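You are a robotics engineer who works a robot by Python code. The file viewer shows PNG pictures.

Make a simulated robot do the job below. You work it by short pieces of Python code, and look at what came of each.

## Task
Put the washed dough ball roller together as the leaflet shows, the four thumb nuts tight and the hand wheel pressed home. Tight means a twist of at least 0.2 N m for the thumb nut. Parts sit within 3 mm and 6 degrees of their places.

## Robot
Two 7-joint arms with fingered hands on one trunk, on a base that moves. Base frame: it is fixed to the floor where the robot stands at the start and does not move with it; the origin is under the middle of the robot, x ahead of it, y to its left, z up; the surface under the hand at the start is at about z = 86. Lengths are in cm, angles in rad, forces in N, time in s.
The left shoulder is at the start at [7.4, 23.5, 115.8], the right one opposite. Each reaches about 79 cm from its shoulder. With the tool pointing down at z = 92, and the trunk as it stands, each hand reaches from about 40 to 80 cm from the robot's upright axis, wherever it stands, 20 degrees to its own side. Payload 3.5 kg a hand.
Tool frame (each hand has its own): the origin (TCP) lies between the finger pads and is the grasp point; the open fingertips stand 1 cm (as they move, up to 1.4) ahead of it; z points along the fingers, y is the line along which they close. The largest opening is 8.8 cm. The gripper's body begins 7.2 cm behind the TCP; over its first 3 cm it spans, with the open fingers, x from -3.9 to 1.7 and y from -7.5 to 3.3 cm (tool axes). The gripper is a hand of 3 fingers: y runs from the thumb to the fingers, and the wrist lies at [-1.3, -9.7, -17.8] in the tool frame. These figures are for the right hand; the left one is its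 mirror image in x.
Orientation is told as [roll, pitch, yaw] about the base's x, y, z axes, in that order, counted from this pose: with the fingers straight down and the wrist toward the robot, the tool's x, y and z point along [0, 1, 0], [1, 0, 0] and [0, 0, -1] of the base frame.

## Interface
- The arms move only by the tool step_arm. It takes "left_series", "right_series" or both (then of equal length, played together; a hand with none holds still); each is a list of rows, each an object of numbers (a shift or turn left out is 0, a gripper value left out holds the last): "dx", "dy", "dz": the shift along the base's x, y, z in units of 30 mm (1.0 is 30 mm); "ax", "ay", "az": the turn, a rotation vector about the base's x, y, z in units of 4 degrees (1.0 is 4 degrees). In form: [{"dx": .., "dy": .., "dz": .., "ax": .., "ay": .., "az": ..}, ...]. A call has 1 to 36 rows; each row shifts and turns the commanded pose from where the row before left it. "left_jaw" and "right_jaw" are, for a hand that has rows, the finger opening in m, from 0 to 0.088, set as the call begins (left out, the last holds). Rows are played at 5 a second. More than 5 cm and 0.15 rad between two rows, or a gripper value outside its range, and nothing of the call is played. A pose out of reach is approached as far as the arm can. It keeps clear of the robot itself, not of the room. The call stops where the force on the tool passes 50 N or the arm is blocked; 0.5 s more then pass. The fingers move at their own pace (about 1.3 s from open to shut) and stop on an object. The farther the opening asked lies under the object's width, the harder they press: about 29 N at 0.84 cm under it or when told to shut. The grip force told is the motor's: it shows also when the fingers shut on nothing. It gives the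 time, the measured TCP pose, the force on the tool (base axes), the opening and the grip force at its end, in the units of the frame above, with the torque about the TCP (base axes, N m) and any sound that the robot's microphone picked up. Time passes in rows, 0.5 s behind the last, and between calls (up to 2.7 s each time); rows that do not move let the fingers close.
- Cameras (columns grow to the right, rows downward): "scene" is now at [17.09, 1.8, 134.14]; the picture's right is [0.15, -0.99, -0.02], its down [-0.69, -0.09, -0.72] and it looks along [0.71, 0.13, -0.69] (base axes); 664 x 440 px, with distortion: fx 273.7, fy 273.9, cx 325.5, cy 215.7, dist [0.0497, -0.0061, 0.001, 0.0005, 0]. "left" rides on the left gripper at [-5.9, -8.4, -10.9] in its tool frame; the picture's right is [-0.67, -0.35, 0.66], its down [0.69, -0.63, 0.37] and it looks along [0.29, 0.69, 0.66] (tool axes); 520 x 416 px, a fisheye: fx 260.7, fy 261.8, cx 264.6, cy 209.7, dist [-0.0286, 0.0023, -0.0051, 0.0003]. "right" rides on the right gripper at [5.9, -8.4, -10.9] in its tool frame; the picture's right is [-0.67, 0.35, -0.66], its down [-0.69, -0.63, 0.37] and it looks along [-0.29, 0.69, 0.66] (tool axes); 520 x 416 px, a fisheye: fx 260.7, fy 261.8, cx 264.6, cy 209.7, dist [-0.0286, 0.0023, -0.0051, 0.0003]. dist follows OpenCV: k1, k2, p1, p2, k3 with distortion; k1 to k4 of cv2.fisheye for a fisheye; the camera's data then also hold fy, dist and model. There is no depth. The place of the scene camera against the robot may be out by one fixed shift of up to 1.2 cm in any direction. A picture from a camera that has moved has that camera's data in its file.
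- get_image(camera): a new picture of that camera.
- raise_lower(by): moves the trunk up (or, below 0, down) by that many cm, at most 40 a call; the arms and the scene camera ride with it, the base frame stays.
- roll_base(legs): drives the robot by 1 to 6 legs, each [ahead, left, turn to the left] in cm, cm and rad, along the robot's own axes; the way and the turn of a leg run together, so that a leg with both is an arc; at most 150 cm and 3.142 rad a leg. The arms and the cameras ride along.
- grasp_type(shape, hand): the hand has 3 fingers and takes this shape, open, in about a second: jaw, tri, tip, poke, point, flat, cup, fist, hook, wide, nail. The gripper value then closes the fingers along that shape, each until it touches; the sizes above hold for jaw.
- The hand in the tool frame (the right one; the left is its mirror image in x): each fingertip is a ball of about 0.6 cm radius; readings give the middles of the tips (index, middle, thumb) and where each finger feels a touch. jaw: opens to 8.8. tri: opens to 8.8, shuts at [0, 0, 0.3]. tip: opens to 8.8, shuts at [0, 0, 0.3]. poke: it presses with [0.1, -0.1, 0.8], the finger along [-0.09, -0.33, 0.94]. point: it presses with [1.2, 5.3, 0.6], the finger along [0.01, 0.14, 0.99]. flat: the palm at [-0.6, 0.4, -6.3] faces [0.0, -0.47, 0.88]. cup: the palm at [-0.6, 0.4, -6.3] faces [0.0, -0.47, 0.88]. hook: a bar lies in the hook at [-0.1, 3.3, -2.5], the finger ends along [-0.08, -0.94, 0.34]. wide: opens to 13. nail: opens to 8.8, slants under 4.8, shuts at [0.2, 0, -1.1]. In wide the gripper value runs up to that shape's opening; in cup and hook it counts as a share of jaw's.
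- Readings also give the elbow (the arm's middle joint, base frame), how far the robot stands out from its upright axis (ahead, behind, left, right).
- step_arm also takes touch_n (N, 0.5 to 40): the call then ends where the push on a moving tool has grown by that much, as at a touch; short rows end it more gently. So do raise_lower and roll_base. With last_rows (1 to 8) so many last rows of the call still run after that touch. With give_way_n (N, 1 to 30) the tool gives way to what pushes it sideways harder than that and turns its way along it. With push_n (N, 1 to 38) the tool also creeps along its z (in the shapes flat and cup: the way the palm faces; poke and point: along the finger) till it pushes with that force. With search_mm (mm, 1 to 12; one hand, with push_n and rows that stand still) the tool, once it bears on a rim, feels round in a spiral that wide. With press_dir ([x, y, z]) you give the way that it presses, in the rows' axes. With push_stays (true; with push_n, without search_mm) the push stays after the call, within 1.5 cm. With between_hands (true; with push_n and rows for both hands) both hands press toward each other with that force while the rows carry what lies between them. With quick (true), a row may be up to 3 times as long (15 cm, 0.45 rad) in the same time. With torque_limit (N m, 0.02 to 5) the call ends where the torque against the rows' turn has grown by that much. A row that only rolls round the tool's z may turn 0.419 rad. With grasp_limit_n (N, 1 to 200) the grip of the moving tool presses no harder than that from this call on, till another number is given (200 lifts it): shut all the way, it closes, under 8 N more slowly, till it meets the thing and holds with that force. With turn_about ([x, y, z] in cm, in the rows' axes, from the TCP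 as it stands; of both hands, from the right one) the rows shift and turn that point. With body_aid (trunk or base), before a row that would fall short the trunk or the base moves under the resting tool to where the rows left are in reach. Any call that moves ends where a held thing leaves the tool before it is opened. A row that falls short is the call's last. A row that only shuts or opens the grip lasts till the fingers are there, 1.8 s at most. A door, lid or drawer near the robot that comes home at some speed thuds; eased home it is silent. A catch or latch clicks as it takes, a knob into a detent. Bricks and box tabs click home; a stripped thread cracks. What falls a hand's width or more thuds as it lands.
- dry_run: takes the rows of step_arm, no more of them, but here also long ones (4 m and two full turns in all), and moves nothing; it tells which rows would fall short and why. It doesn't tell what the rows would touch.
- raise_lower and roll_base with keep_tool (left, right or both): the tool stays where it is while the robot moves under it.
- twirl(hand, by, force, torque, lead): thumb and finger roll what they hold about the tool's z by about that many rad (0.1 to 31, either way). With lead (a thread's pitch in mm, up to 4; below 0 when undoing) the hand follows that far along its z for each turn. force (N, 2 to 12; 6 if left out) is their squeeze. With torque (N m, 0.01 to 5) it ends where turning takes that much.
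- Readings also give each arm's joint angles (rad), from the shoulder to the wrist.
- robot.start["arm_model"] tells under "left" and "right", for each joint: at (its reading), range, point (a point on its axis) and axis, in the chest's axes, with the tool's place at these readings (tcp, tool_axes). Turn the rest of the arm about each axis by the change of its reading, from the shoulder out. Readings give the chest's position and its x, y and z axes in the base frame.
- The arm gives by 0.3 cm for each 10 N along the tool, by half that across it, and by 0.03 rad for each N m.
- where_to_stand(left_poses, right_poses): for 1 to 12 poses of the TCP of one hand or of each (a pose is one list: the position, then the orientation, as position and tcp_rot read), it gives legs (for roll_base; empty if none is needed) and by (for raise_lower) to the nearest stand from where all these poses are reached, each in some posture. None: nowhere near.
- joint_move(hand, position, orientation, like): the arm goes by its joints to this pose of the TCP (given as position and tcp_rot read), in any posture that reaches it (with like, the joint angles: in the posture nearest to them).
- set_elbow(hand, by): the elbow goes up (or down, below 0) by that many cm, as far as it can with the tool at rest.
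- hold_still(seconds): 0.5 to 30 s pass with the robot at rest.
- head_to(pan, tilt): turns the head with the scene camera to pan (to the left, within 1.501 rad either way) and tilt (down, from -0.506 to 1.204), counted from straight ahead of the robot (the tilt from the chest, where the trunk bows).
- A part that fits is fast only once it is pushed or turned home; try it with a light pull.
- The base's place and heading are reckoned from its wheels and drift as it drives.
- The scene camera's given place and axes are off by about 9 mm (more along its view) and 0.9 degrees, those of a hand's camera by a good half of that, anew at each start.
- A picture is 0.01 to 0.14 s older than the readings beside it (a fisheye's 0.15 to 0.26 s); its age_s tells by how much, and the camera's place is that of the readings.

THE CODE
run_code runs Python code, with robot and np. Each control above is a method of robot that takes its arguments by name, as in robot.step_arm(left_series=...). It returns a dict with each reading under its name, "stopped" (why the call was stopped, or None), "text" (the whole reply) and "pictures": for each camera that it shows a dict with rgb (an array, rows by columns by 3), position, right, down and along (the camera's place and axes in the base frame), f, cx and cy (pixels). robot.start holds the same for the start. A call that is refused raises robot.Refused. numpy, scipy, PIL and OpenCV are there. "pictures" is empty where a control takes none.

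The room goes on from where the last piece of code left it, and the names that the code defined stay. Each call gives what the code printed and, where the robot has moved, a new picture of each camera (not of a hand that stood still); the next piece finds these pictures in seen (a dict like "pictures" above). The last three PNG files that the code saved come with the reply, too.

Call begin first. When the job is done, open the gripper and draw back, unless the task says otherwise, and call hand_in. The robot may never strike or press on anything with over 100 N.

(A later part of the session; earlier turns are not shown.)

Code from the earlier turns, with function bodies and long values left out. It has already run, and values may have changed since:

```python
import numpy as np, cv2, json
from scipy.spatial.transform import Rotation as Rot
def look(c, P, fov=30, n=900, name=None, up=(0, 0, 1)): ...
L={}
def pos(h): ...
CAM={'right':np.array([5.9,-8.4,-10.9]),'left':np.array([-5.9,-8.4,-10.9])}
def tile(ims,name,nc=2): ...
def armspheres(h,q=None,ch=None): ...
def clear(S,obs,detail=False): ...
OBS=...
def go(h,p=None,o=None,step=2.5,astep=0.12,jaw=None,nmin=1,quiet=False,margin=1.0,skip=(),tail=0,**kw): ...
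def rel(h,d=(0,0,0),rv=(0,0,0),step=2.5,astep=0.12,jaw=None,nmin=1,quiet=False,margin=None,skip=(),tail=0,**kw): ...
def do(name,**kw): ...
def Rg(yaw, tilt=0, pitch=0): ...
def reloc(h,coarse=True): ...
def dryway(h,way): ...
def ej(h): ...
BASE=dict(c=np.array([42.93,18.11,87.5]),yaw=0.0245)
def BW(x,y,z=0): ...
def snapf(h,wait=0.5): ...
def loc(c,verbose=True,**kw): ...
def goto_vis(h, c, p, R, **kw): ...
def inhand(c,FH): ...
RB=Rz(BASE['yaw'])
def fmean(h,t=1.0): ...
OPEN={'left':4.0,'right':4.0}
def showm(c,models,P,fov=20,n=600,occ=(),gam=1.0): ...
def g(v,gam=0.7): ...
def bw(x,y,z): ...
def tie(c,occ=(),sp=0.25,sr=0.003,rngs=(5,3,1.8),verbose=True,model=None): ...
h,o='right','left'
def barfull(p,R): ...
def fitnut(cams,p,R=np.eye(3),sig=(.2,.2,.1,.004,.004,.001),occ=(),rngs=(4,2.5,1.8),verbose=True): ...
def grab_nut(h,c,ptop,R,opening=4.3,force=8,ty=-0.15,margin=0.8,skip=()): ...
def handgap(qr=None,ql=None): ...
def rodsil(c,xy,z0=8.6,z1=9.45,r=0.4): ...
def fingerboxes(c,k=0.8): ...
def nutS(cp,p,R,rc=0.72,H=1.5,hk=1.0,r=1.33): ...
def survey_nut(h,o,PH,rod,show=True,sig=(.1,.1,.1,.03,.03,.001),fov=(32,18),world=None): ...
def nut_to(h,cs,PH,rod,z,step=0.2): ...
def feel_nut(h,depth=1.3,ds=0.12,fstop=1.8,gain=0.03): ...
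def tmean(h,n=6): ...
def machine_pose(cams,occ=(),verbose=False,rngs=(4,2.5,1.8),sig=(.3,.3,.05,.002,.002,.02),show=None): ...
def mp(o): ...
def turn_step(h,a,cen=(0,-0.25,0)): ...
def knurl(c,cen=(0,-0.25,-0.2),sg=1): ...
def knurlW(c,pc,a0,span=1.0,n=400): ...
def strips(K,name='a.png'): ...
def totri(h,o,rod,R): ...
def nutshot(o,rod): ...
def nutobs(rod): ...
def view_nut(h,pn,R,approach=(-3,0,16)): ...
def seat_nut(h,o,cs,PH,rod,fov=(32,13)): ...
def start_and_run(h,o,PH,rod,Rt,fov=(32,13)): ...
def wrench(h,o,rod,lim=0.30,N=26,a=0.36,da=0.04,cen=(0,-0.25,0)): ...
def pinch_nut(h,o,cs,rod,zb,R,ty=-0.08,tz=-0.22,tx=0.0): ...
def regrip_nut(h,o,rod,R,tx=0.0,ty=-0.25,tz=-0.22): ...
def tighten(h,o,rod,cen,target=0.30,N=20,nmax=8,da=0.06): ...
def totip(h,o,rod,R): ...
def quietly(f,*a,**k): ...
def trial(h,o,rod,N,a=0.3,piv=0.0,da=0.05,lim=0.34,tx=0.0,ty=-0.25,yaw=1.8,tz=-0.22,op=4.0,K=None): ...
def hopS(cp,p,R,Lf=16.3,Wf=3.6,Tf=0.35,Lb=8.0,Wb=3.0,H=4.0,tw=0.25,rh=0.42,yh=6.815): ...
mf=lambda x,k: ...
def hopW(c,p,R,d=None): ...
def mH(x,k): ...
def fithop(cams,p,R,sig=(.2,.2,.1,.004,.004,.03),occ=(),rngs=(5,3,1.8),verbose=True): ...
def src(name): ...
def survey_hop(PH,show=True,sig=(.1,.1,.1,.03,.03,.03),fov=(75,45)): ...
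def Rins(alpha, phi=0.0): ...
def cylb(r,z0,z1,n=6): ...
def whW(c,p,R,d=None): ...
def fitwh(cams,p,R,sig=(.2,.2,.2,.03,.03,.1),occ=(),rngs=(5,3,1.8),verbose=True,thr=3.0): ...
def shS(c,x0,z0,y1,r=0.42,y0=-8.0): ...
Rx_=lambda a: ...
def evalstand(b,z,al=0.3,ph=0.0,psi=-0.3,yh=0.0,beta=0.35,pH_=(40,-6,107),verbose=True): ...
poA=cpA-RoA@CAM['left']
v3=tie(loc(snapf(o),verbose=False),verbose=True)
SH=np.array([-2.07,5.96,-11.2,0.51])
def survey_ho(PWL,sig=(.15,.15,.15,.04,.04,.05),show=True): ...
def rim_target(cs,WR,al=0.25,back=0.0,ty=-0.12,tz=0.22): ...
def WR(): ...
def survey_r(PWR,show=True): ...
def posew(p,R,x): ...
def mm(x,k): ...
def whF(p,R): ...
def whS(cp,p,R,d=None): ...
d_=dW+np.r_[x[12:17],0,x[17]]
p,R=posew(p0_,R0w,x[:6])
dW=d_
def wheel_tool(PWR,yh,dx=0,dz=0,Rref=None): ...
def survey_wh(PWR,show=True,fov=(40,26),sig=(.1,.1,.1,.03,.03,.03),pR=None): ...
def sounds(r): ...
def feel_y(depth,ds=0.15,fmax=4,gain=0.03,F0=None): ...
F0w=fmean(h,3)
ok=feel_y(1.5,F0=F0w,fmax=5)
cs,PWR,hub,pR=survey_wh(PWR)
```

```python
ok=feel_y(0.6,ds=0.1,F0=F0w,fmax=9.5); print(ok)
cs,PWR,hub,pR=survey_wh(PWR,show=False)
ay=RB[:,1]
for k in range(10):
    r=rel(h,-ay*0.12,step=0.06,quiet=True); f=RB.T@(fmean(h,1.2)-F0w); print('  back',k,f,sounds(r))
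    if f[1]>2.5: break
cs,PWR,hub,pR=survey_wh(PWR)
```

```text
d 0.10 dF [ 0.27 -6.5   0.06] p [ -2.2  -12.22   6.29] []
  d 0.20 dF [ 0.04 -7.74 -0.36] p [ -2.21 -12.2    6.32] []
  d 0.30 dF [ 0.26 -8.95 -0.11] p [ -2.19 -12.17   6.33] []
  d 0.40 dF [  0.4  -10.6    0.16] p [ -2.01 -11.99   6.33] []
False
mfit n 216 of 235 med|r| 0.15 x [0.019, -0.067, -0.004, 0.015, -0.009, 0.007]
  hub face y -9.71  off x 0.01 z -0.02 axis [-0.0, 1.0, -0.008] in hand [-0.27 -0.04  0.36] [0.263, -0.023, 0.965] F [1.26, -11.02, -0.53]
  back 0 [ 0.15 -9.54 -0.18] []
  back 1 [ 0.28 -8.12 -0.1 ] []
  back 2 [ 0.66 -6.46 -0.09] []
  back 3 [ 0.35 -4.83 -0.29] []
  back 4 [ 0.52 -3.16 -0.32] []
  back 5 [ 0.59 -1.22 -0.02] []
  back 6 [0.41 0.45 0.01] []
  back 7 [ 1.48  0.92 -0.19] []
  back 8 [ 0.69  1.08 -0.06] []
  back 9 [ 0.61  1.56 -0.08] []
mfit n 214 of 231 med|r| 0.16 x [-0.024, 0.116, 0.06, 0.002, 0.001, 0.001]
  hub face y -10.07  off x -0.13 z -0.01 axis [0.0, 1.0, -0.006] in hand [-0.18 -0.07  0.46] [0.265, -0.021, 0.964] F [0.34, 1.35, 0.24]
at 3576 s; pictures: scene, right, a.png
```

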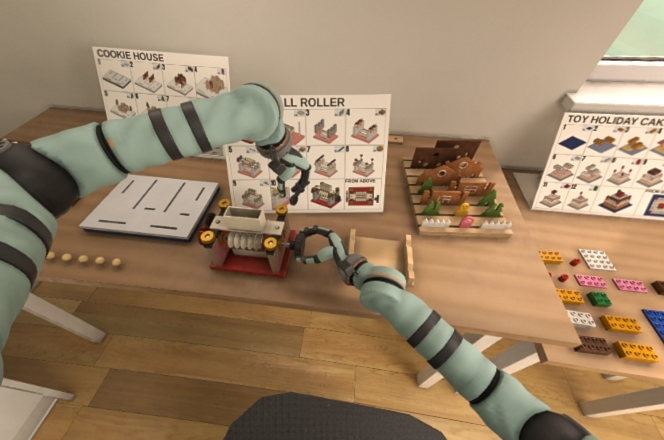

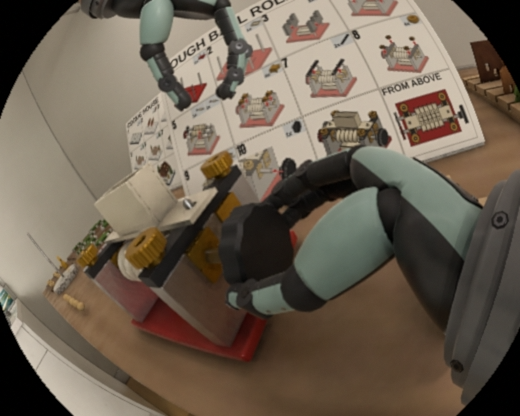

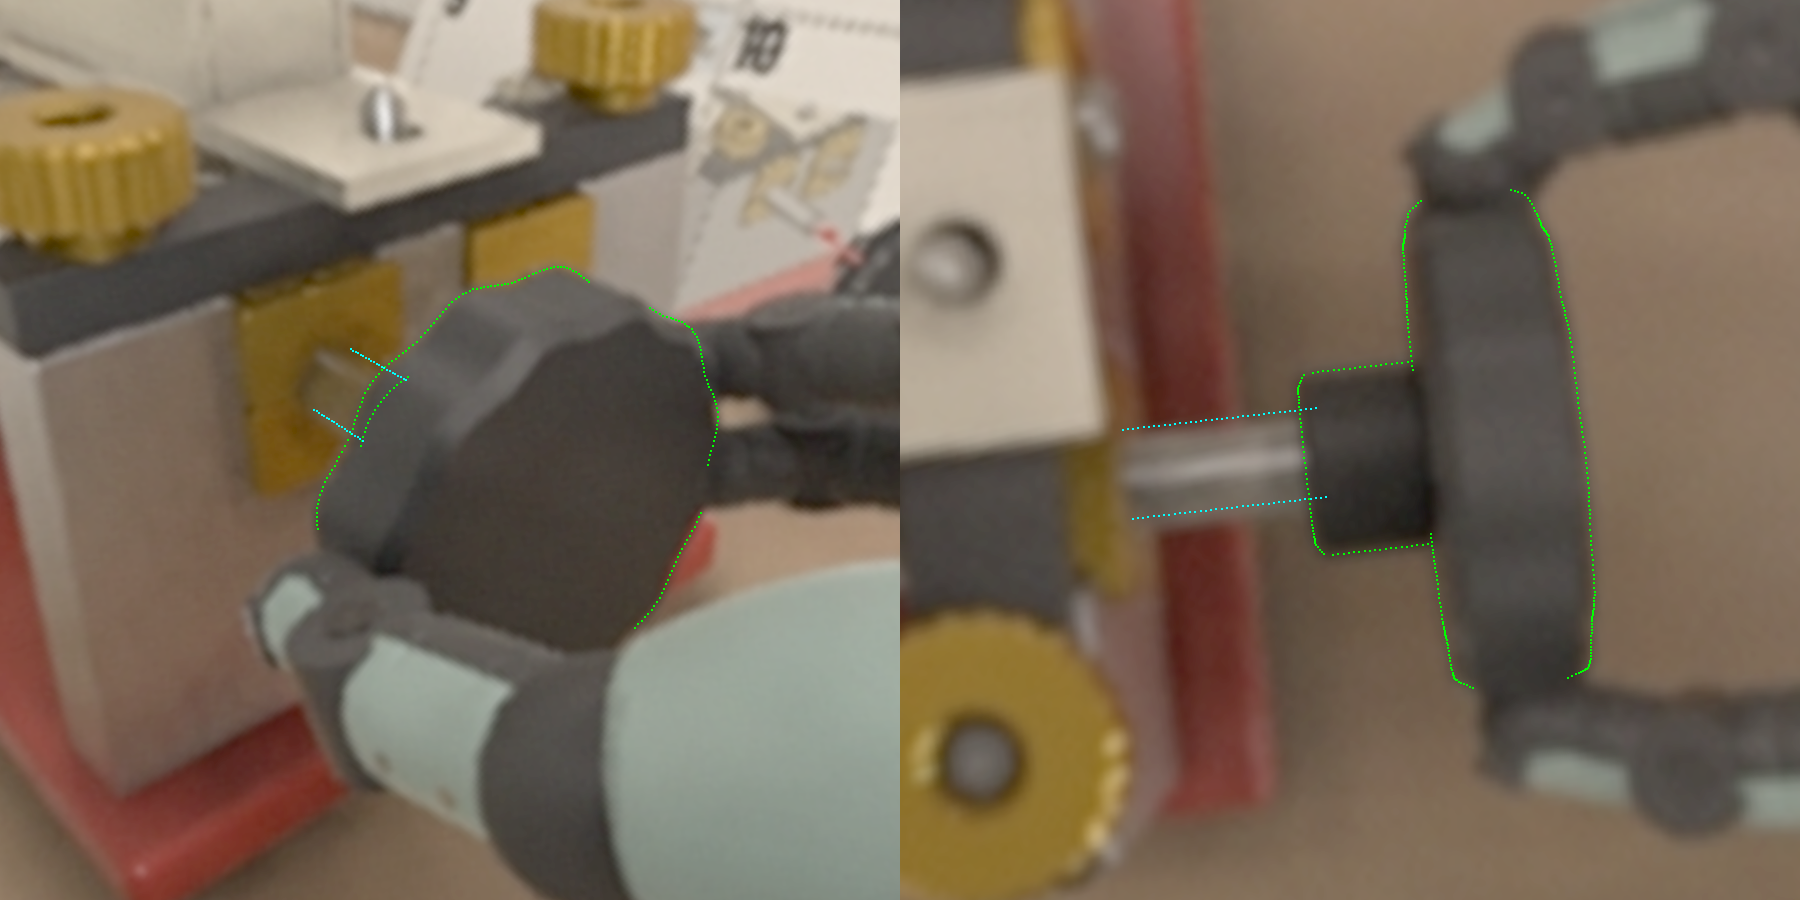

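```python
csA=cs
for k in range(4):
    r=rel(h,-ay*0.12,step=0.06,quiet=True); f=RB.T@(fmean(h,1.2)-F0w); print('  back',k,f,sounds(r))
    if f[1]>3.2: break
cs,PWR,hub,pR=survey_wh(PWR,show=False)
tile([g(look(c_,BW(-2,-3,7),55,900,up=(1,0,0)),.7) for c_ in (v3,cs[1])],'a.png')
```

```text
back 0 [ 1.55  3.28 -0.18] []
mfit n 212 of 230 med|r| 0.15 x [0.015, 0.032, -0.034, 0.001, 0.003, 0.003]
  hub face y -10.06  off x -0.13 z 0.01 axis [0.004, 1.0, -0.007] in hand [-0.2  -0.05  0.5 ] [0.265, -0.017, 0.964] F [0.97, 3.19, 0.22]
at 3578 s; pictures: scene, a.png
```

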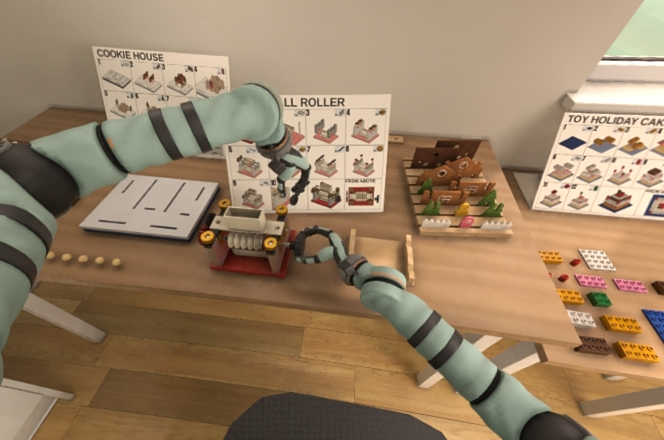

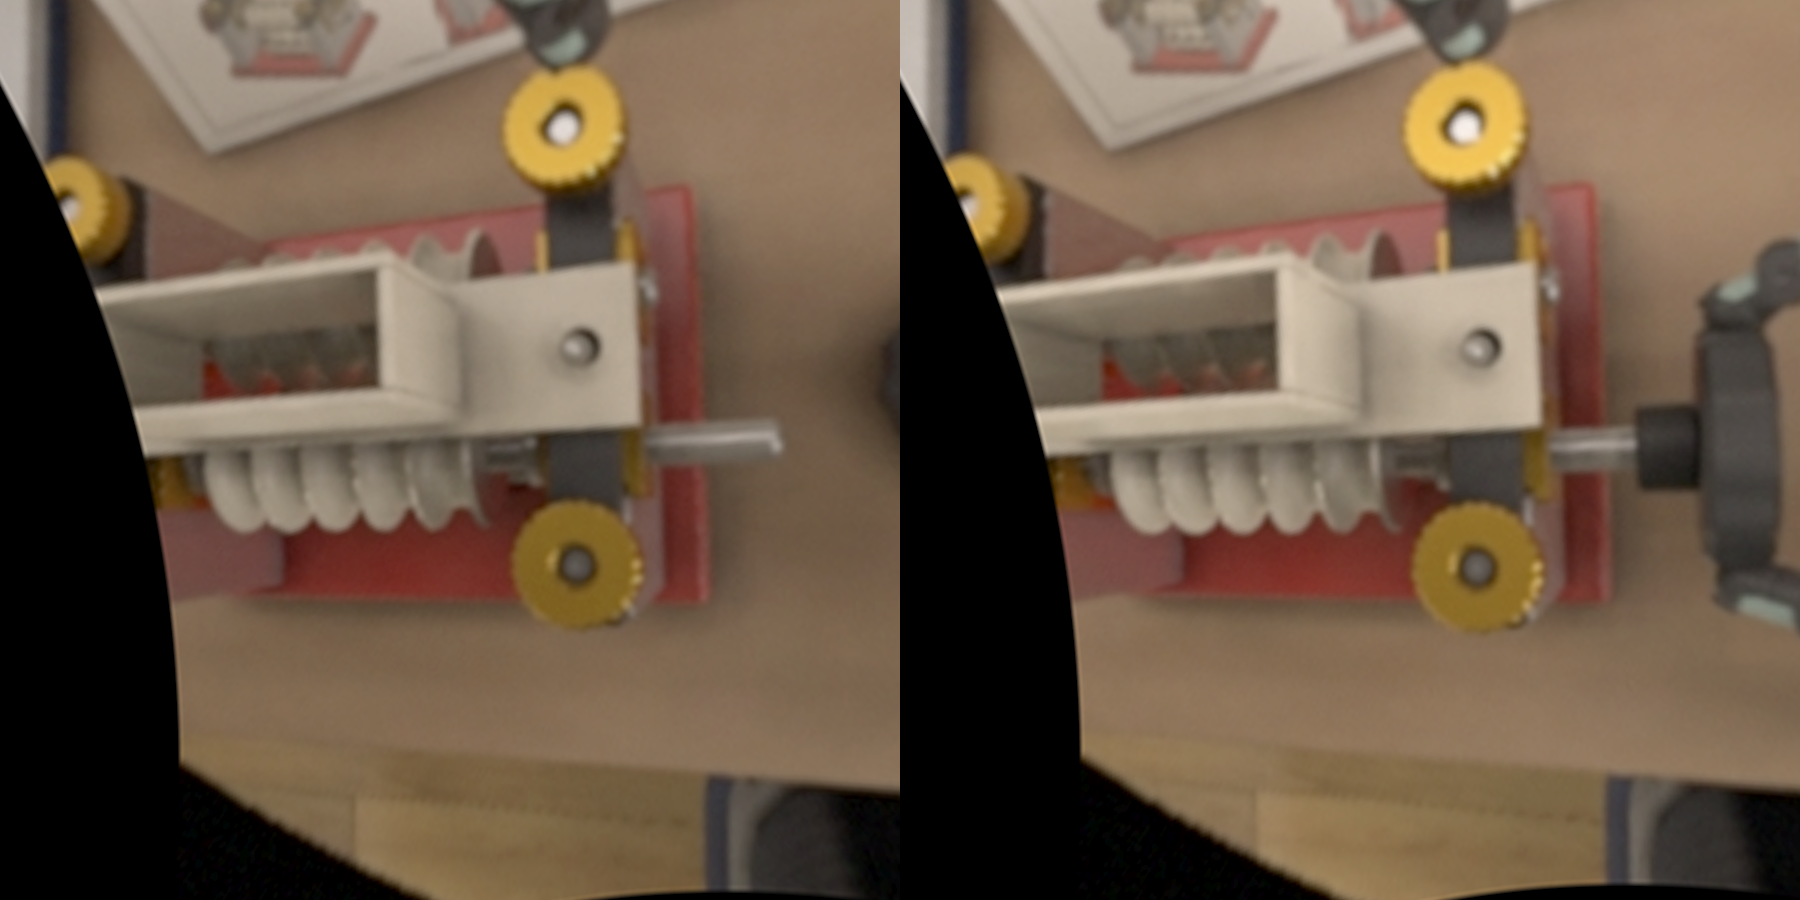

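```python
rel(h,RB@[0.1,0.42,0.0],step=0.06,quiet=True); print(RB.T@(fmean(h,1.2)-F0w))
for k in range(4):
    cs,PWR,hub,pR=survey_wh(PWR,show=False)
    e_=-9.89-hub[1]
    if abs(e_)<0.05: break
    rel(h,ay*float(np.clip(e_,-.12,.12)),step=0.05,quiet=True); print(RB.T@(fmean(h,1.2)-F0w))
print(RB.T@(fmean(h,2)-F0w))
```

```text
[ 0.28 -0.23  0.01]
mfit n 216 of 236 med|r| 0.16 x [-0.016, -0.038, -0.002, 0.004, -0.001, -0.001]
  hub face y -9.89  off x -0.07 z -0.02 axis [0.003, 1.0, -0.002] in hand [-0.21 -0.07  0.46] [0.269, -0.017, 0.963] F [0.31, -0.02, 0.25]
[ 0.2  -0.58  0.03]
at 3584 s; pictures: scene
```

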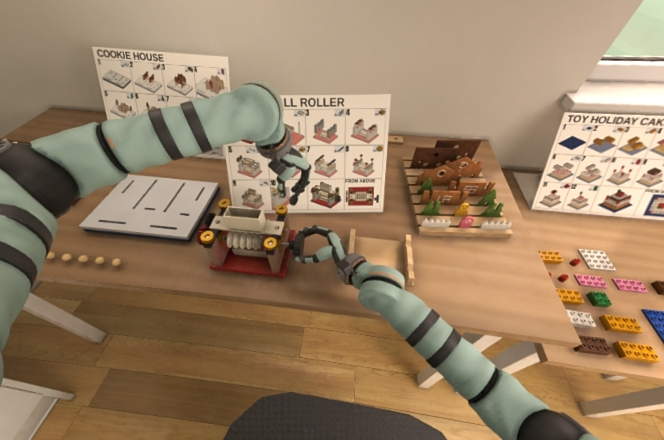

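```python
r=rel(h,jaw=7.8,nmin=4); OPEN[h]=7.8; print(sounds(r))
r=rel(h,-ay*3.5+[0,0,0.4],step=0.5,touch_n=3); print(sounds(r))
cs,_,hub,pR=survey_wh(PWR,pR=pR,fov=(45,30))
```

```text
right p [41.16  5.77 93.63] rpy [1.3, -0.003, 0.007] F [0.09, -0.11, -0.26] T [0.03, 0.02, -0.01] w 7.92 gf 0.0 cl (2.3, 'shaft', 29)
[]
right p [41.39  2.32 94.13] rpy [1.3, -0.003, 0.007] F [0.2, 0.2, 0.0] T [-0.02, 0.0, -0.02] w 7.92 gf 0.1 cl (2.9, 'post1', 22)
[]
mfit n 277 of 288 med|r| 0.16 x [-0.035, -0.0, -0.001, -0.0, 0.001, -0.003]
  hub face y -9.89  off x -0.10 z -0.02 axis [0.004, 1.0, -0.003] in hand [ 0.35 -0.15  3.94] [0.267, -0.015, 0.964] F [-0.11, -0.37, 0.04]
at 3588 s; pictures: scene, right, a.png
```

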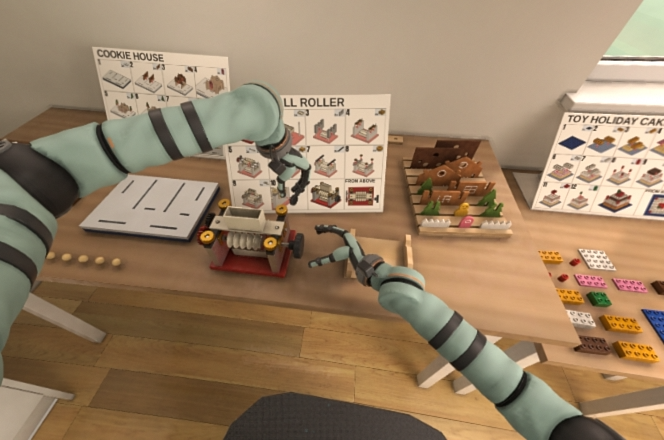

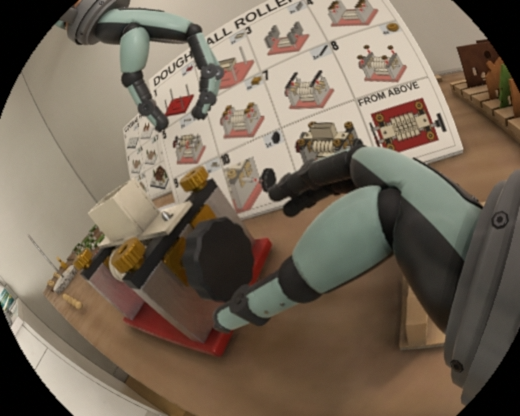

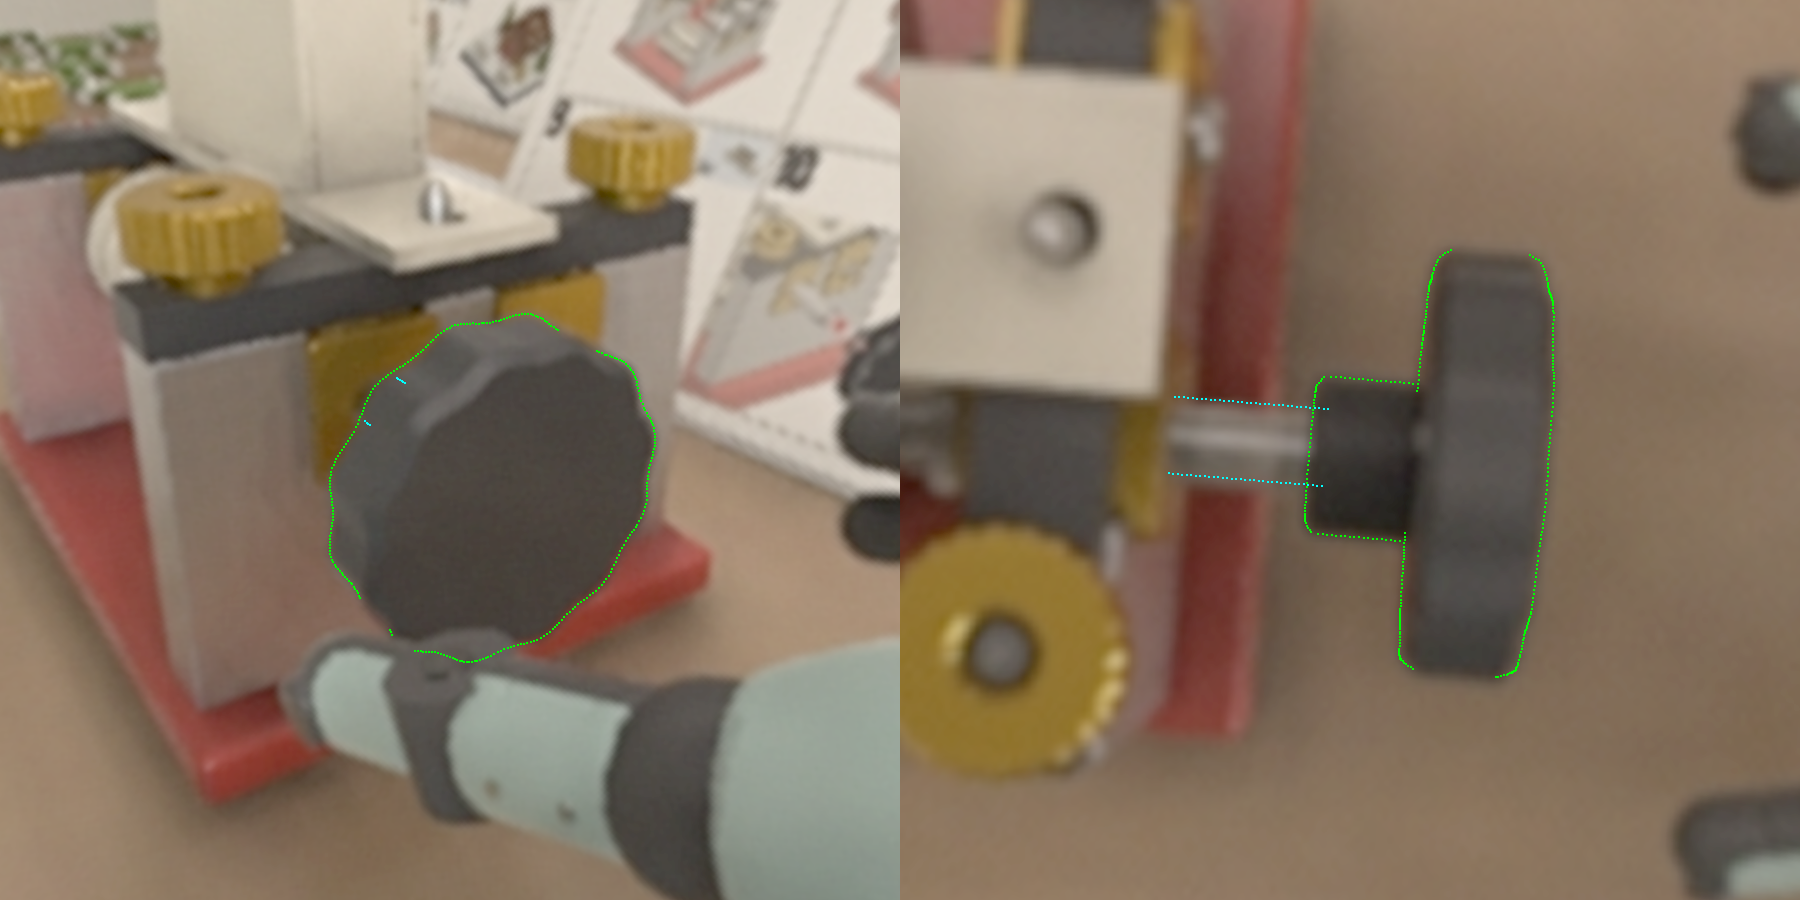

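```python
OBS['wheel']=(BW(-2.1,-11.3,6),RB,np.array([2.9,1.5,2.9]))
go(h,BW(-2,-22,11),Rins(0.3),step=1.5,quiet=True); go(h,np.array([42,-14,108.]),Rins(0.9),step=2.5,quiet=True); go(h,np.array([44,-22,110.]),Rg(0.0),step=2.5); ej(h)
RoT=Rg(-0.75,0.08,-0.3); cpT=BW(-1.0,0,33); poT=cpT-RoT@CAM['left']; print(poT)
a=dryway(o,[(poA+[-1,0,6],RoT),(poT,RoT)])
```

```text
right p [ 43.92 -22.07 110.13] rpy [-0.003, -0.002, 0.004] F [0.7, -0.3, -0.1] T [0.0, 0.03, 0.03] w 7.92 gf 0.2 cl (16.9, 'rack1', 29)
   q [1.262, 1.038, -1.009, 2.131, 1.536, -1.848, 1.904] elbow [ 24.82 -50.29 124.84]
[ 50.16  19.87 108.02]
4 ['every row is in reach']
   [ 47.39   9.15 108.82] (6.0, 'hopbox', 30) err 0.0 q [ 1.33  0.97 -1.04  1.7   1.89 -1.64  0.72]
   [ 50.16  19.87 108.02] (8.6, 'gusL', 27) err 0.0 q [ 1.21  1.11 -0.95  1.54  1.95 -1.6   0.37]
at 3594 s; pictures: scene, right
```

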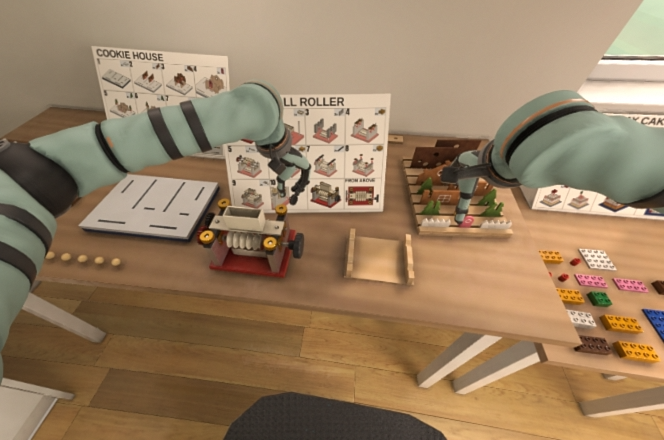

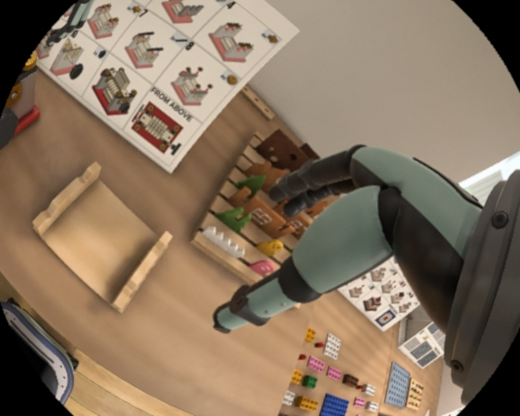

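```python
go(o,poA+[-1,0,6],RoT,step=2,quiet=True); go(o,poT,RoT,step=2)
vt=tie(loc(snapf(o),verbose=False),verbose=True)
Rv=Rg(0.3,0,0.15); pv=np.array([52.5,-9.,98.]); 
a=dryway(h,[(pv+[-3,0,8],Rv),(pv,Rv)]); print(handgap(a[-1],None))
cl=clear(armspheres(h,a[-1]),OBS); print(cl)
if cl[0]>3:
    go(h,pv+[-3,0,8],Rv,step=2.5,jaw=2.0,quiet=True); OPEN[h]=2.0; go(h,pv,Rv,step=1.5,margin=2.5)
    vl=loc(snapf(h),verbose=False)
    tile([g(look(vt,BW(0,-1,6),62,900,up=(1,0,0)),.7),g(look(vl,np.array([61.3,-7.2,90.0]),42,900),.8),g(look(vl,np.array([59.8,2.5,90.3]),42,900),.8),g(look(snapf('scene'),BW(0,-1,6),36,900),.8)],'a.png')
```

```text
left p [ 50.09  19.77 107.87] rpy [0.08, 0.302, -0.724] F [-0.1, -0.3, 1.0] T [0.01, 0.04, 0.05] w 2.14 gf 0.0 cl (8.9, 'gusL', 27)
mfit n 490 of 588 med|r| 0.39 x [-0.134, -0.004, 0.099, -0.0, 0.0, -0.002]
5 ['every row is in reach']
   [ 49.5  -9.  106. ] (11.4, 'gusR', 29) err 0.0 q [ 1.24  0.65 -1.06  1.82  1.12 -1.57  1.57]
   [52.5 -9.  98. ] (7.6, 'leaf', 29) err 0.0 q [ 1.13  0.57 -1.13  1.62  0.91 -1.33  1.44]
(22.3, np.int64(25), np.int64(23))
(7.8, 'leaf', 29)
right p [52.37 -9.03 97.87] rpy [-0.003, -0.146, 0.301] F [-0.6, -0.4, -1.2] T [-0.02, 0.01, -0.02] w 1.81 gf 0.0 cl (8.2, 'post1', 30)
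at 3603 s; pictures: scene, right, left, a.png
```

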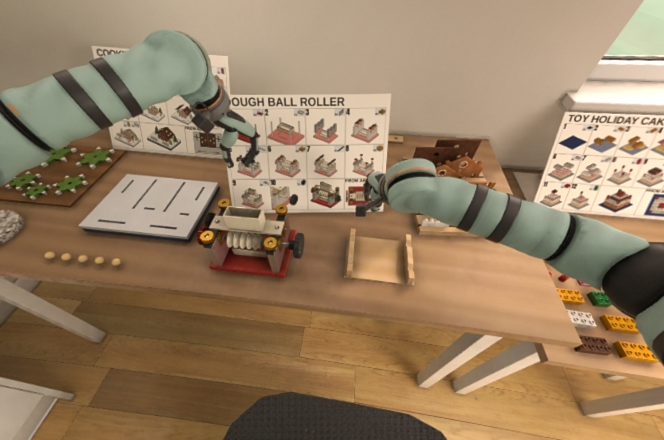

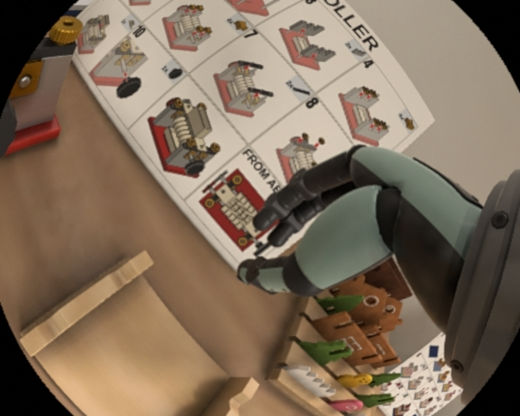

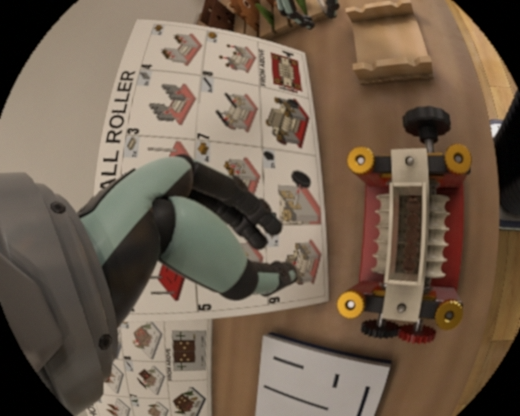

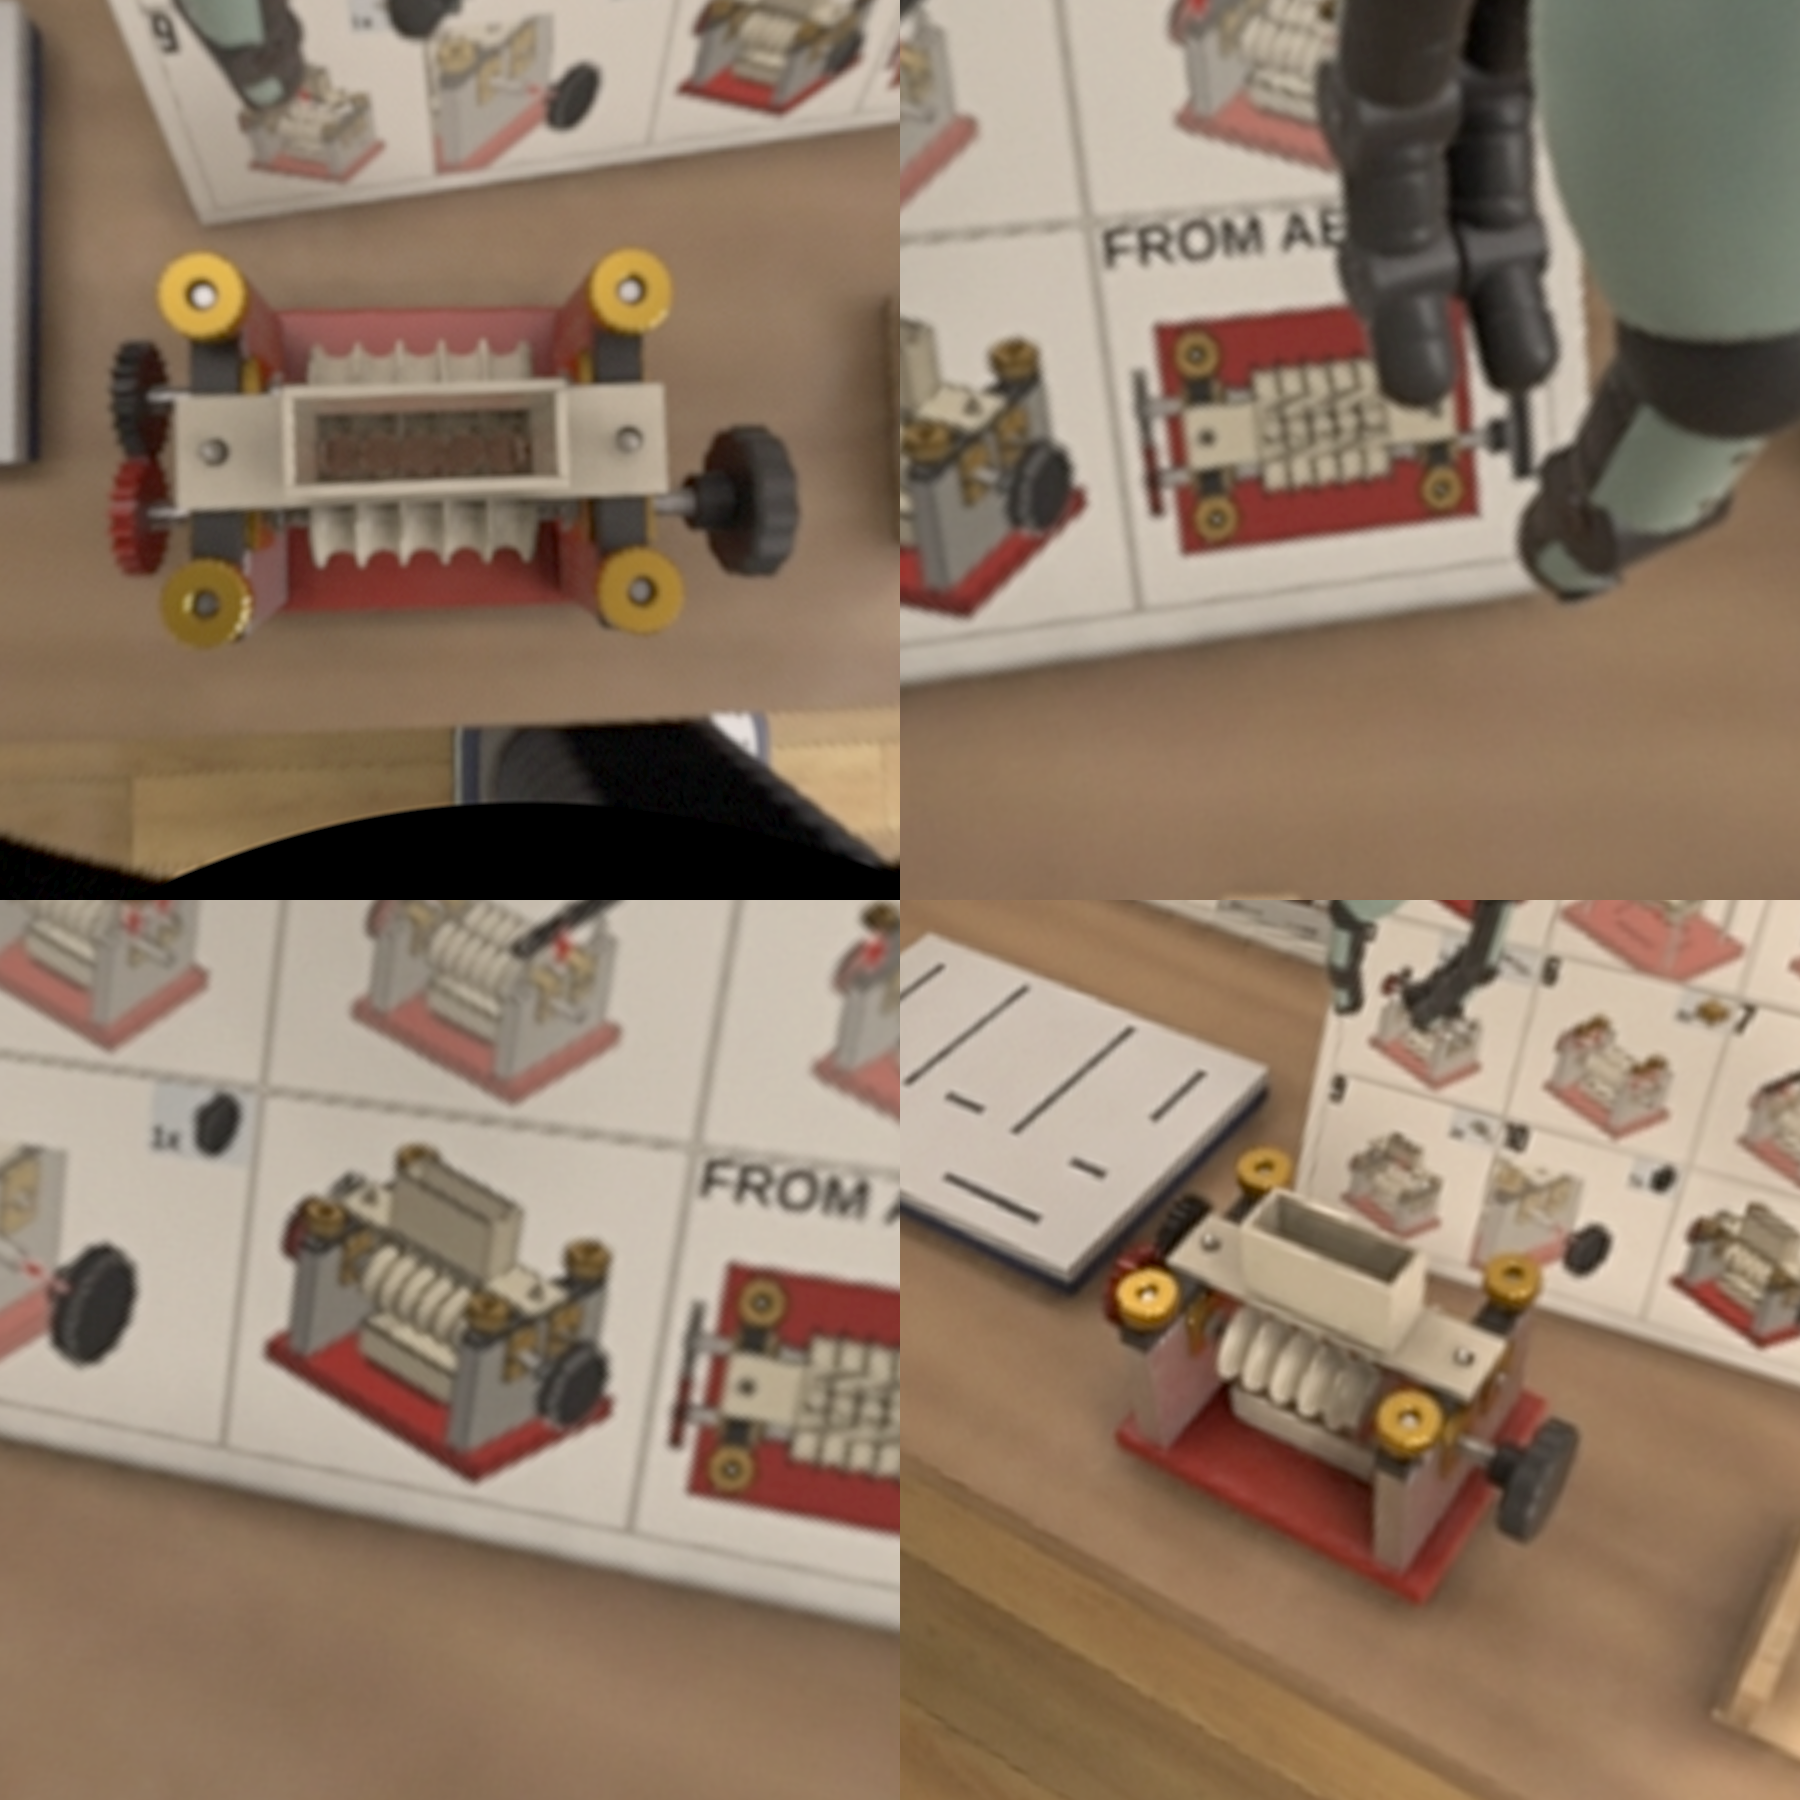

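```python
go(h,pv+[-5,-3,10],Rv,step=2.5,quiet=True); go(h,bw(40,-26,114),Rg(0.0),step=2.5,jaw=8.0); OPEN[h]=8.0
go(o,poT+[-2,2,6],RoT,step=2.5,quiet=True); go(o,np.array([36,30,116.]),Rg(-0.2),step=2.5,jaw=8.0); OPEN[o]=8.0
r=do('roll_base',legs=[[-12.0,0.0,0.0]]); print(r['stopped'],L['base'])
do('head_to',pan=0.25,tilt=0.65)
r=do('hold_still',seconds=3); print(sounds(r))
reloc('scene'); cF=snapf('scene')
tile([g(look(cF,BW(0,-1,6),32,900),.8),g(look(cF,np.array([50,5,90.]),95,900),.9)],'a.png')
```

```text
right p [ 37.39 -33.36 114.2 ] rpy [0.006, -0.003, 0.003] F [0.5, -0.1, -0.3] T [0.01, 0.01, -0.03] w 7.96 gf 0.0 cl (25.8, 'rack1', 29)
left p [ 35.9   30.2  116.01] rpy [0.003, 0.0, -0.198] F [0.1, 0.6, -0.4] T [0.0, 0.03, -0.02] w 7.98 gf 0.0 cl (17.6, 'hopbox', 29)
None [-15.12  -7.63   0.01]
[]
reloc scene n 274 rms 0.08 [ 0.16 -0.12 -0.03] [-0.06  0.04 -0.04]
W [-0.1942, 0.5631, -0.0432] base [-14.93  -7.73   0.01]
at 3617 s; pictures: scene, right, left, a.png
```

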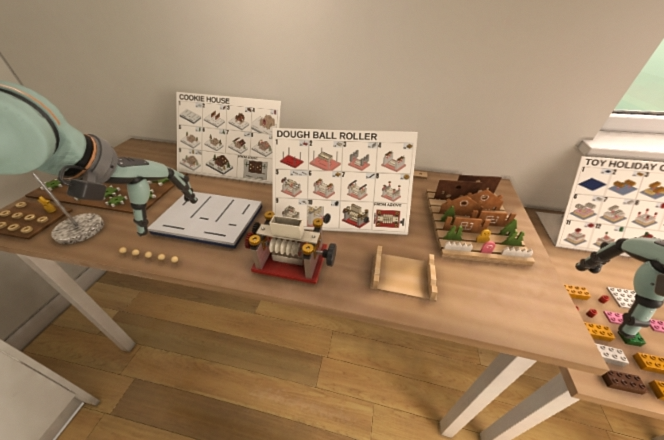

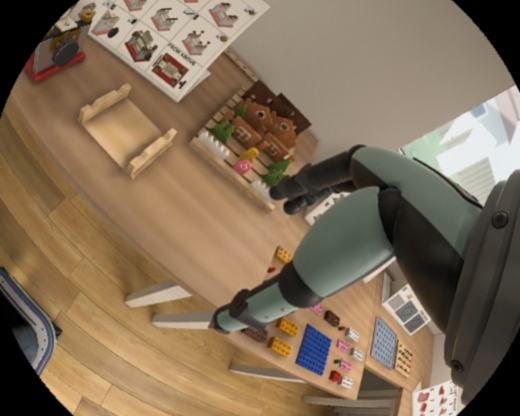

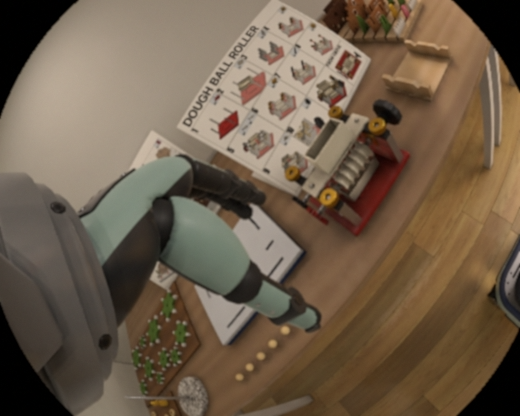

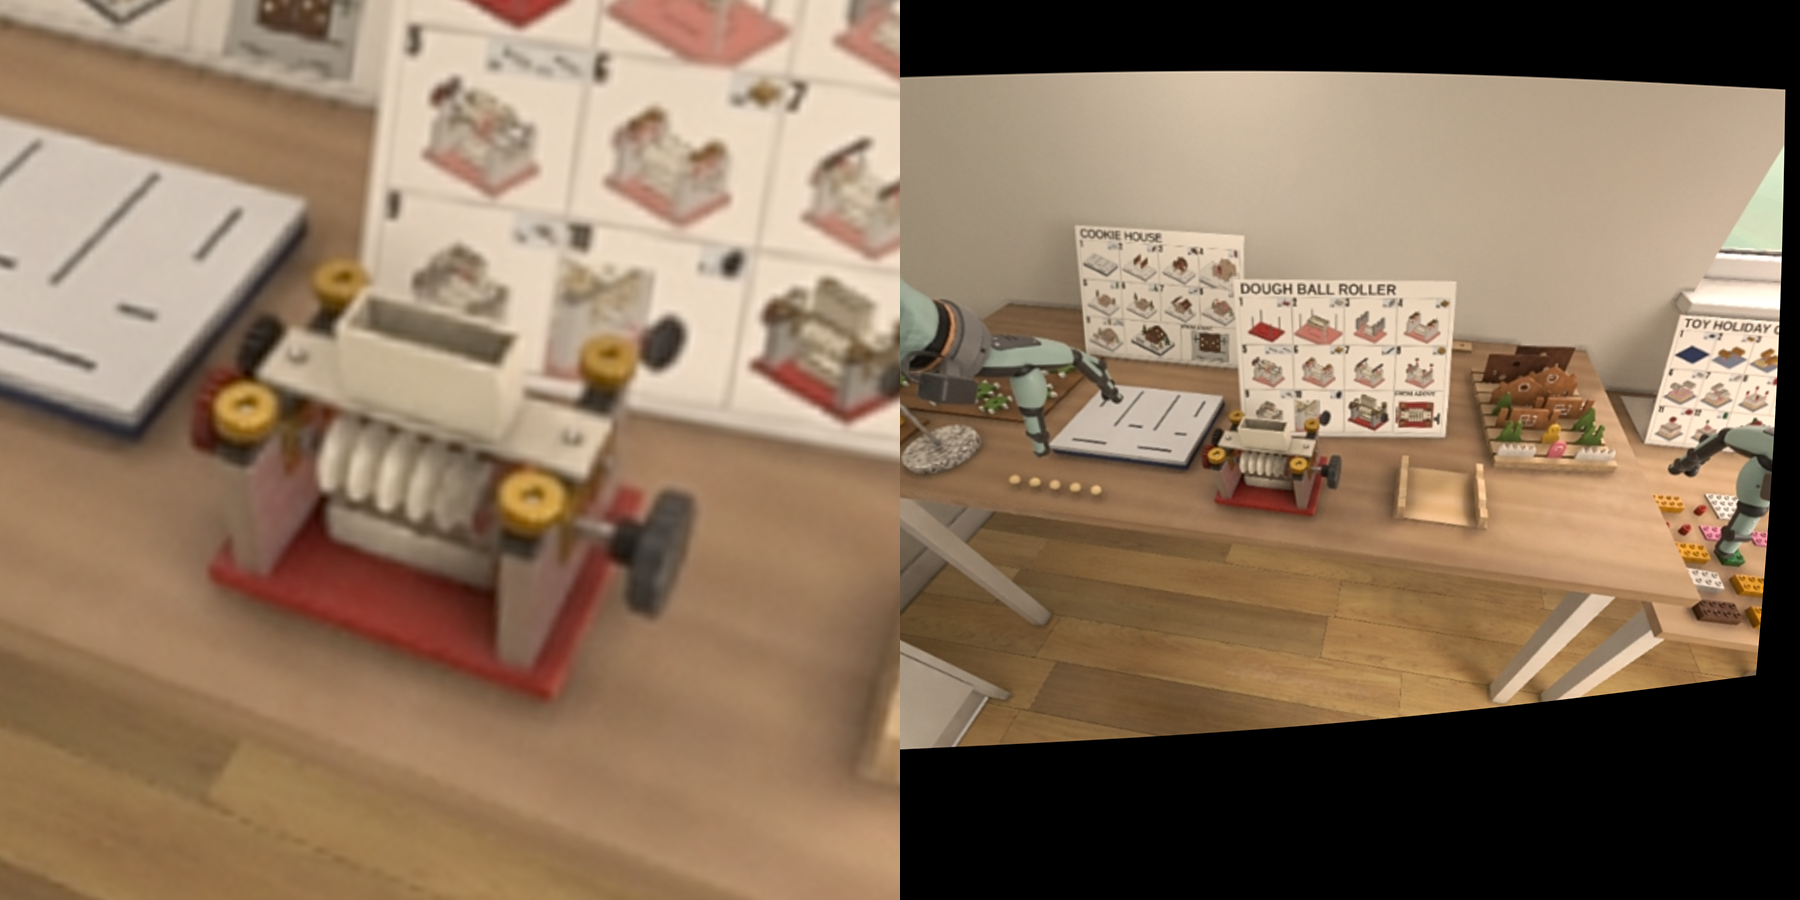

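Request:
hand_in()

```text
Handed in.
```

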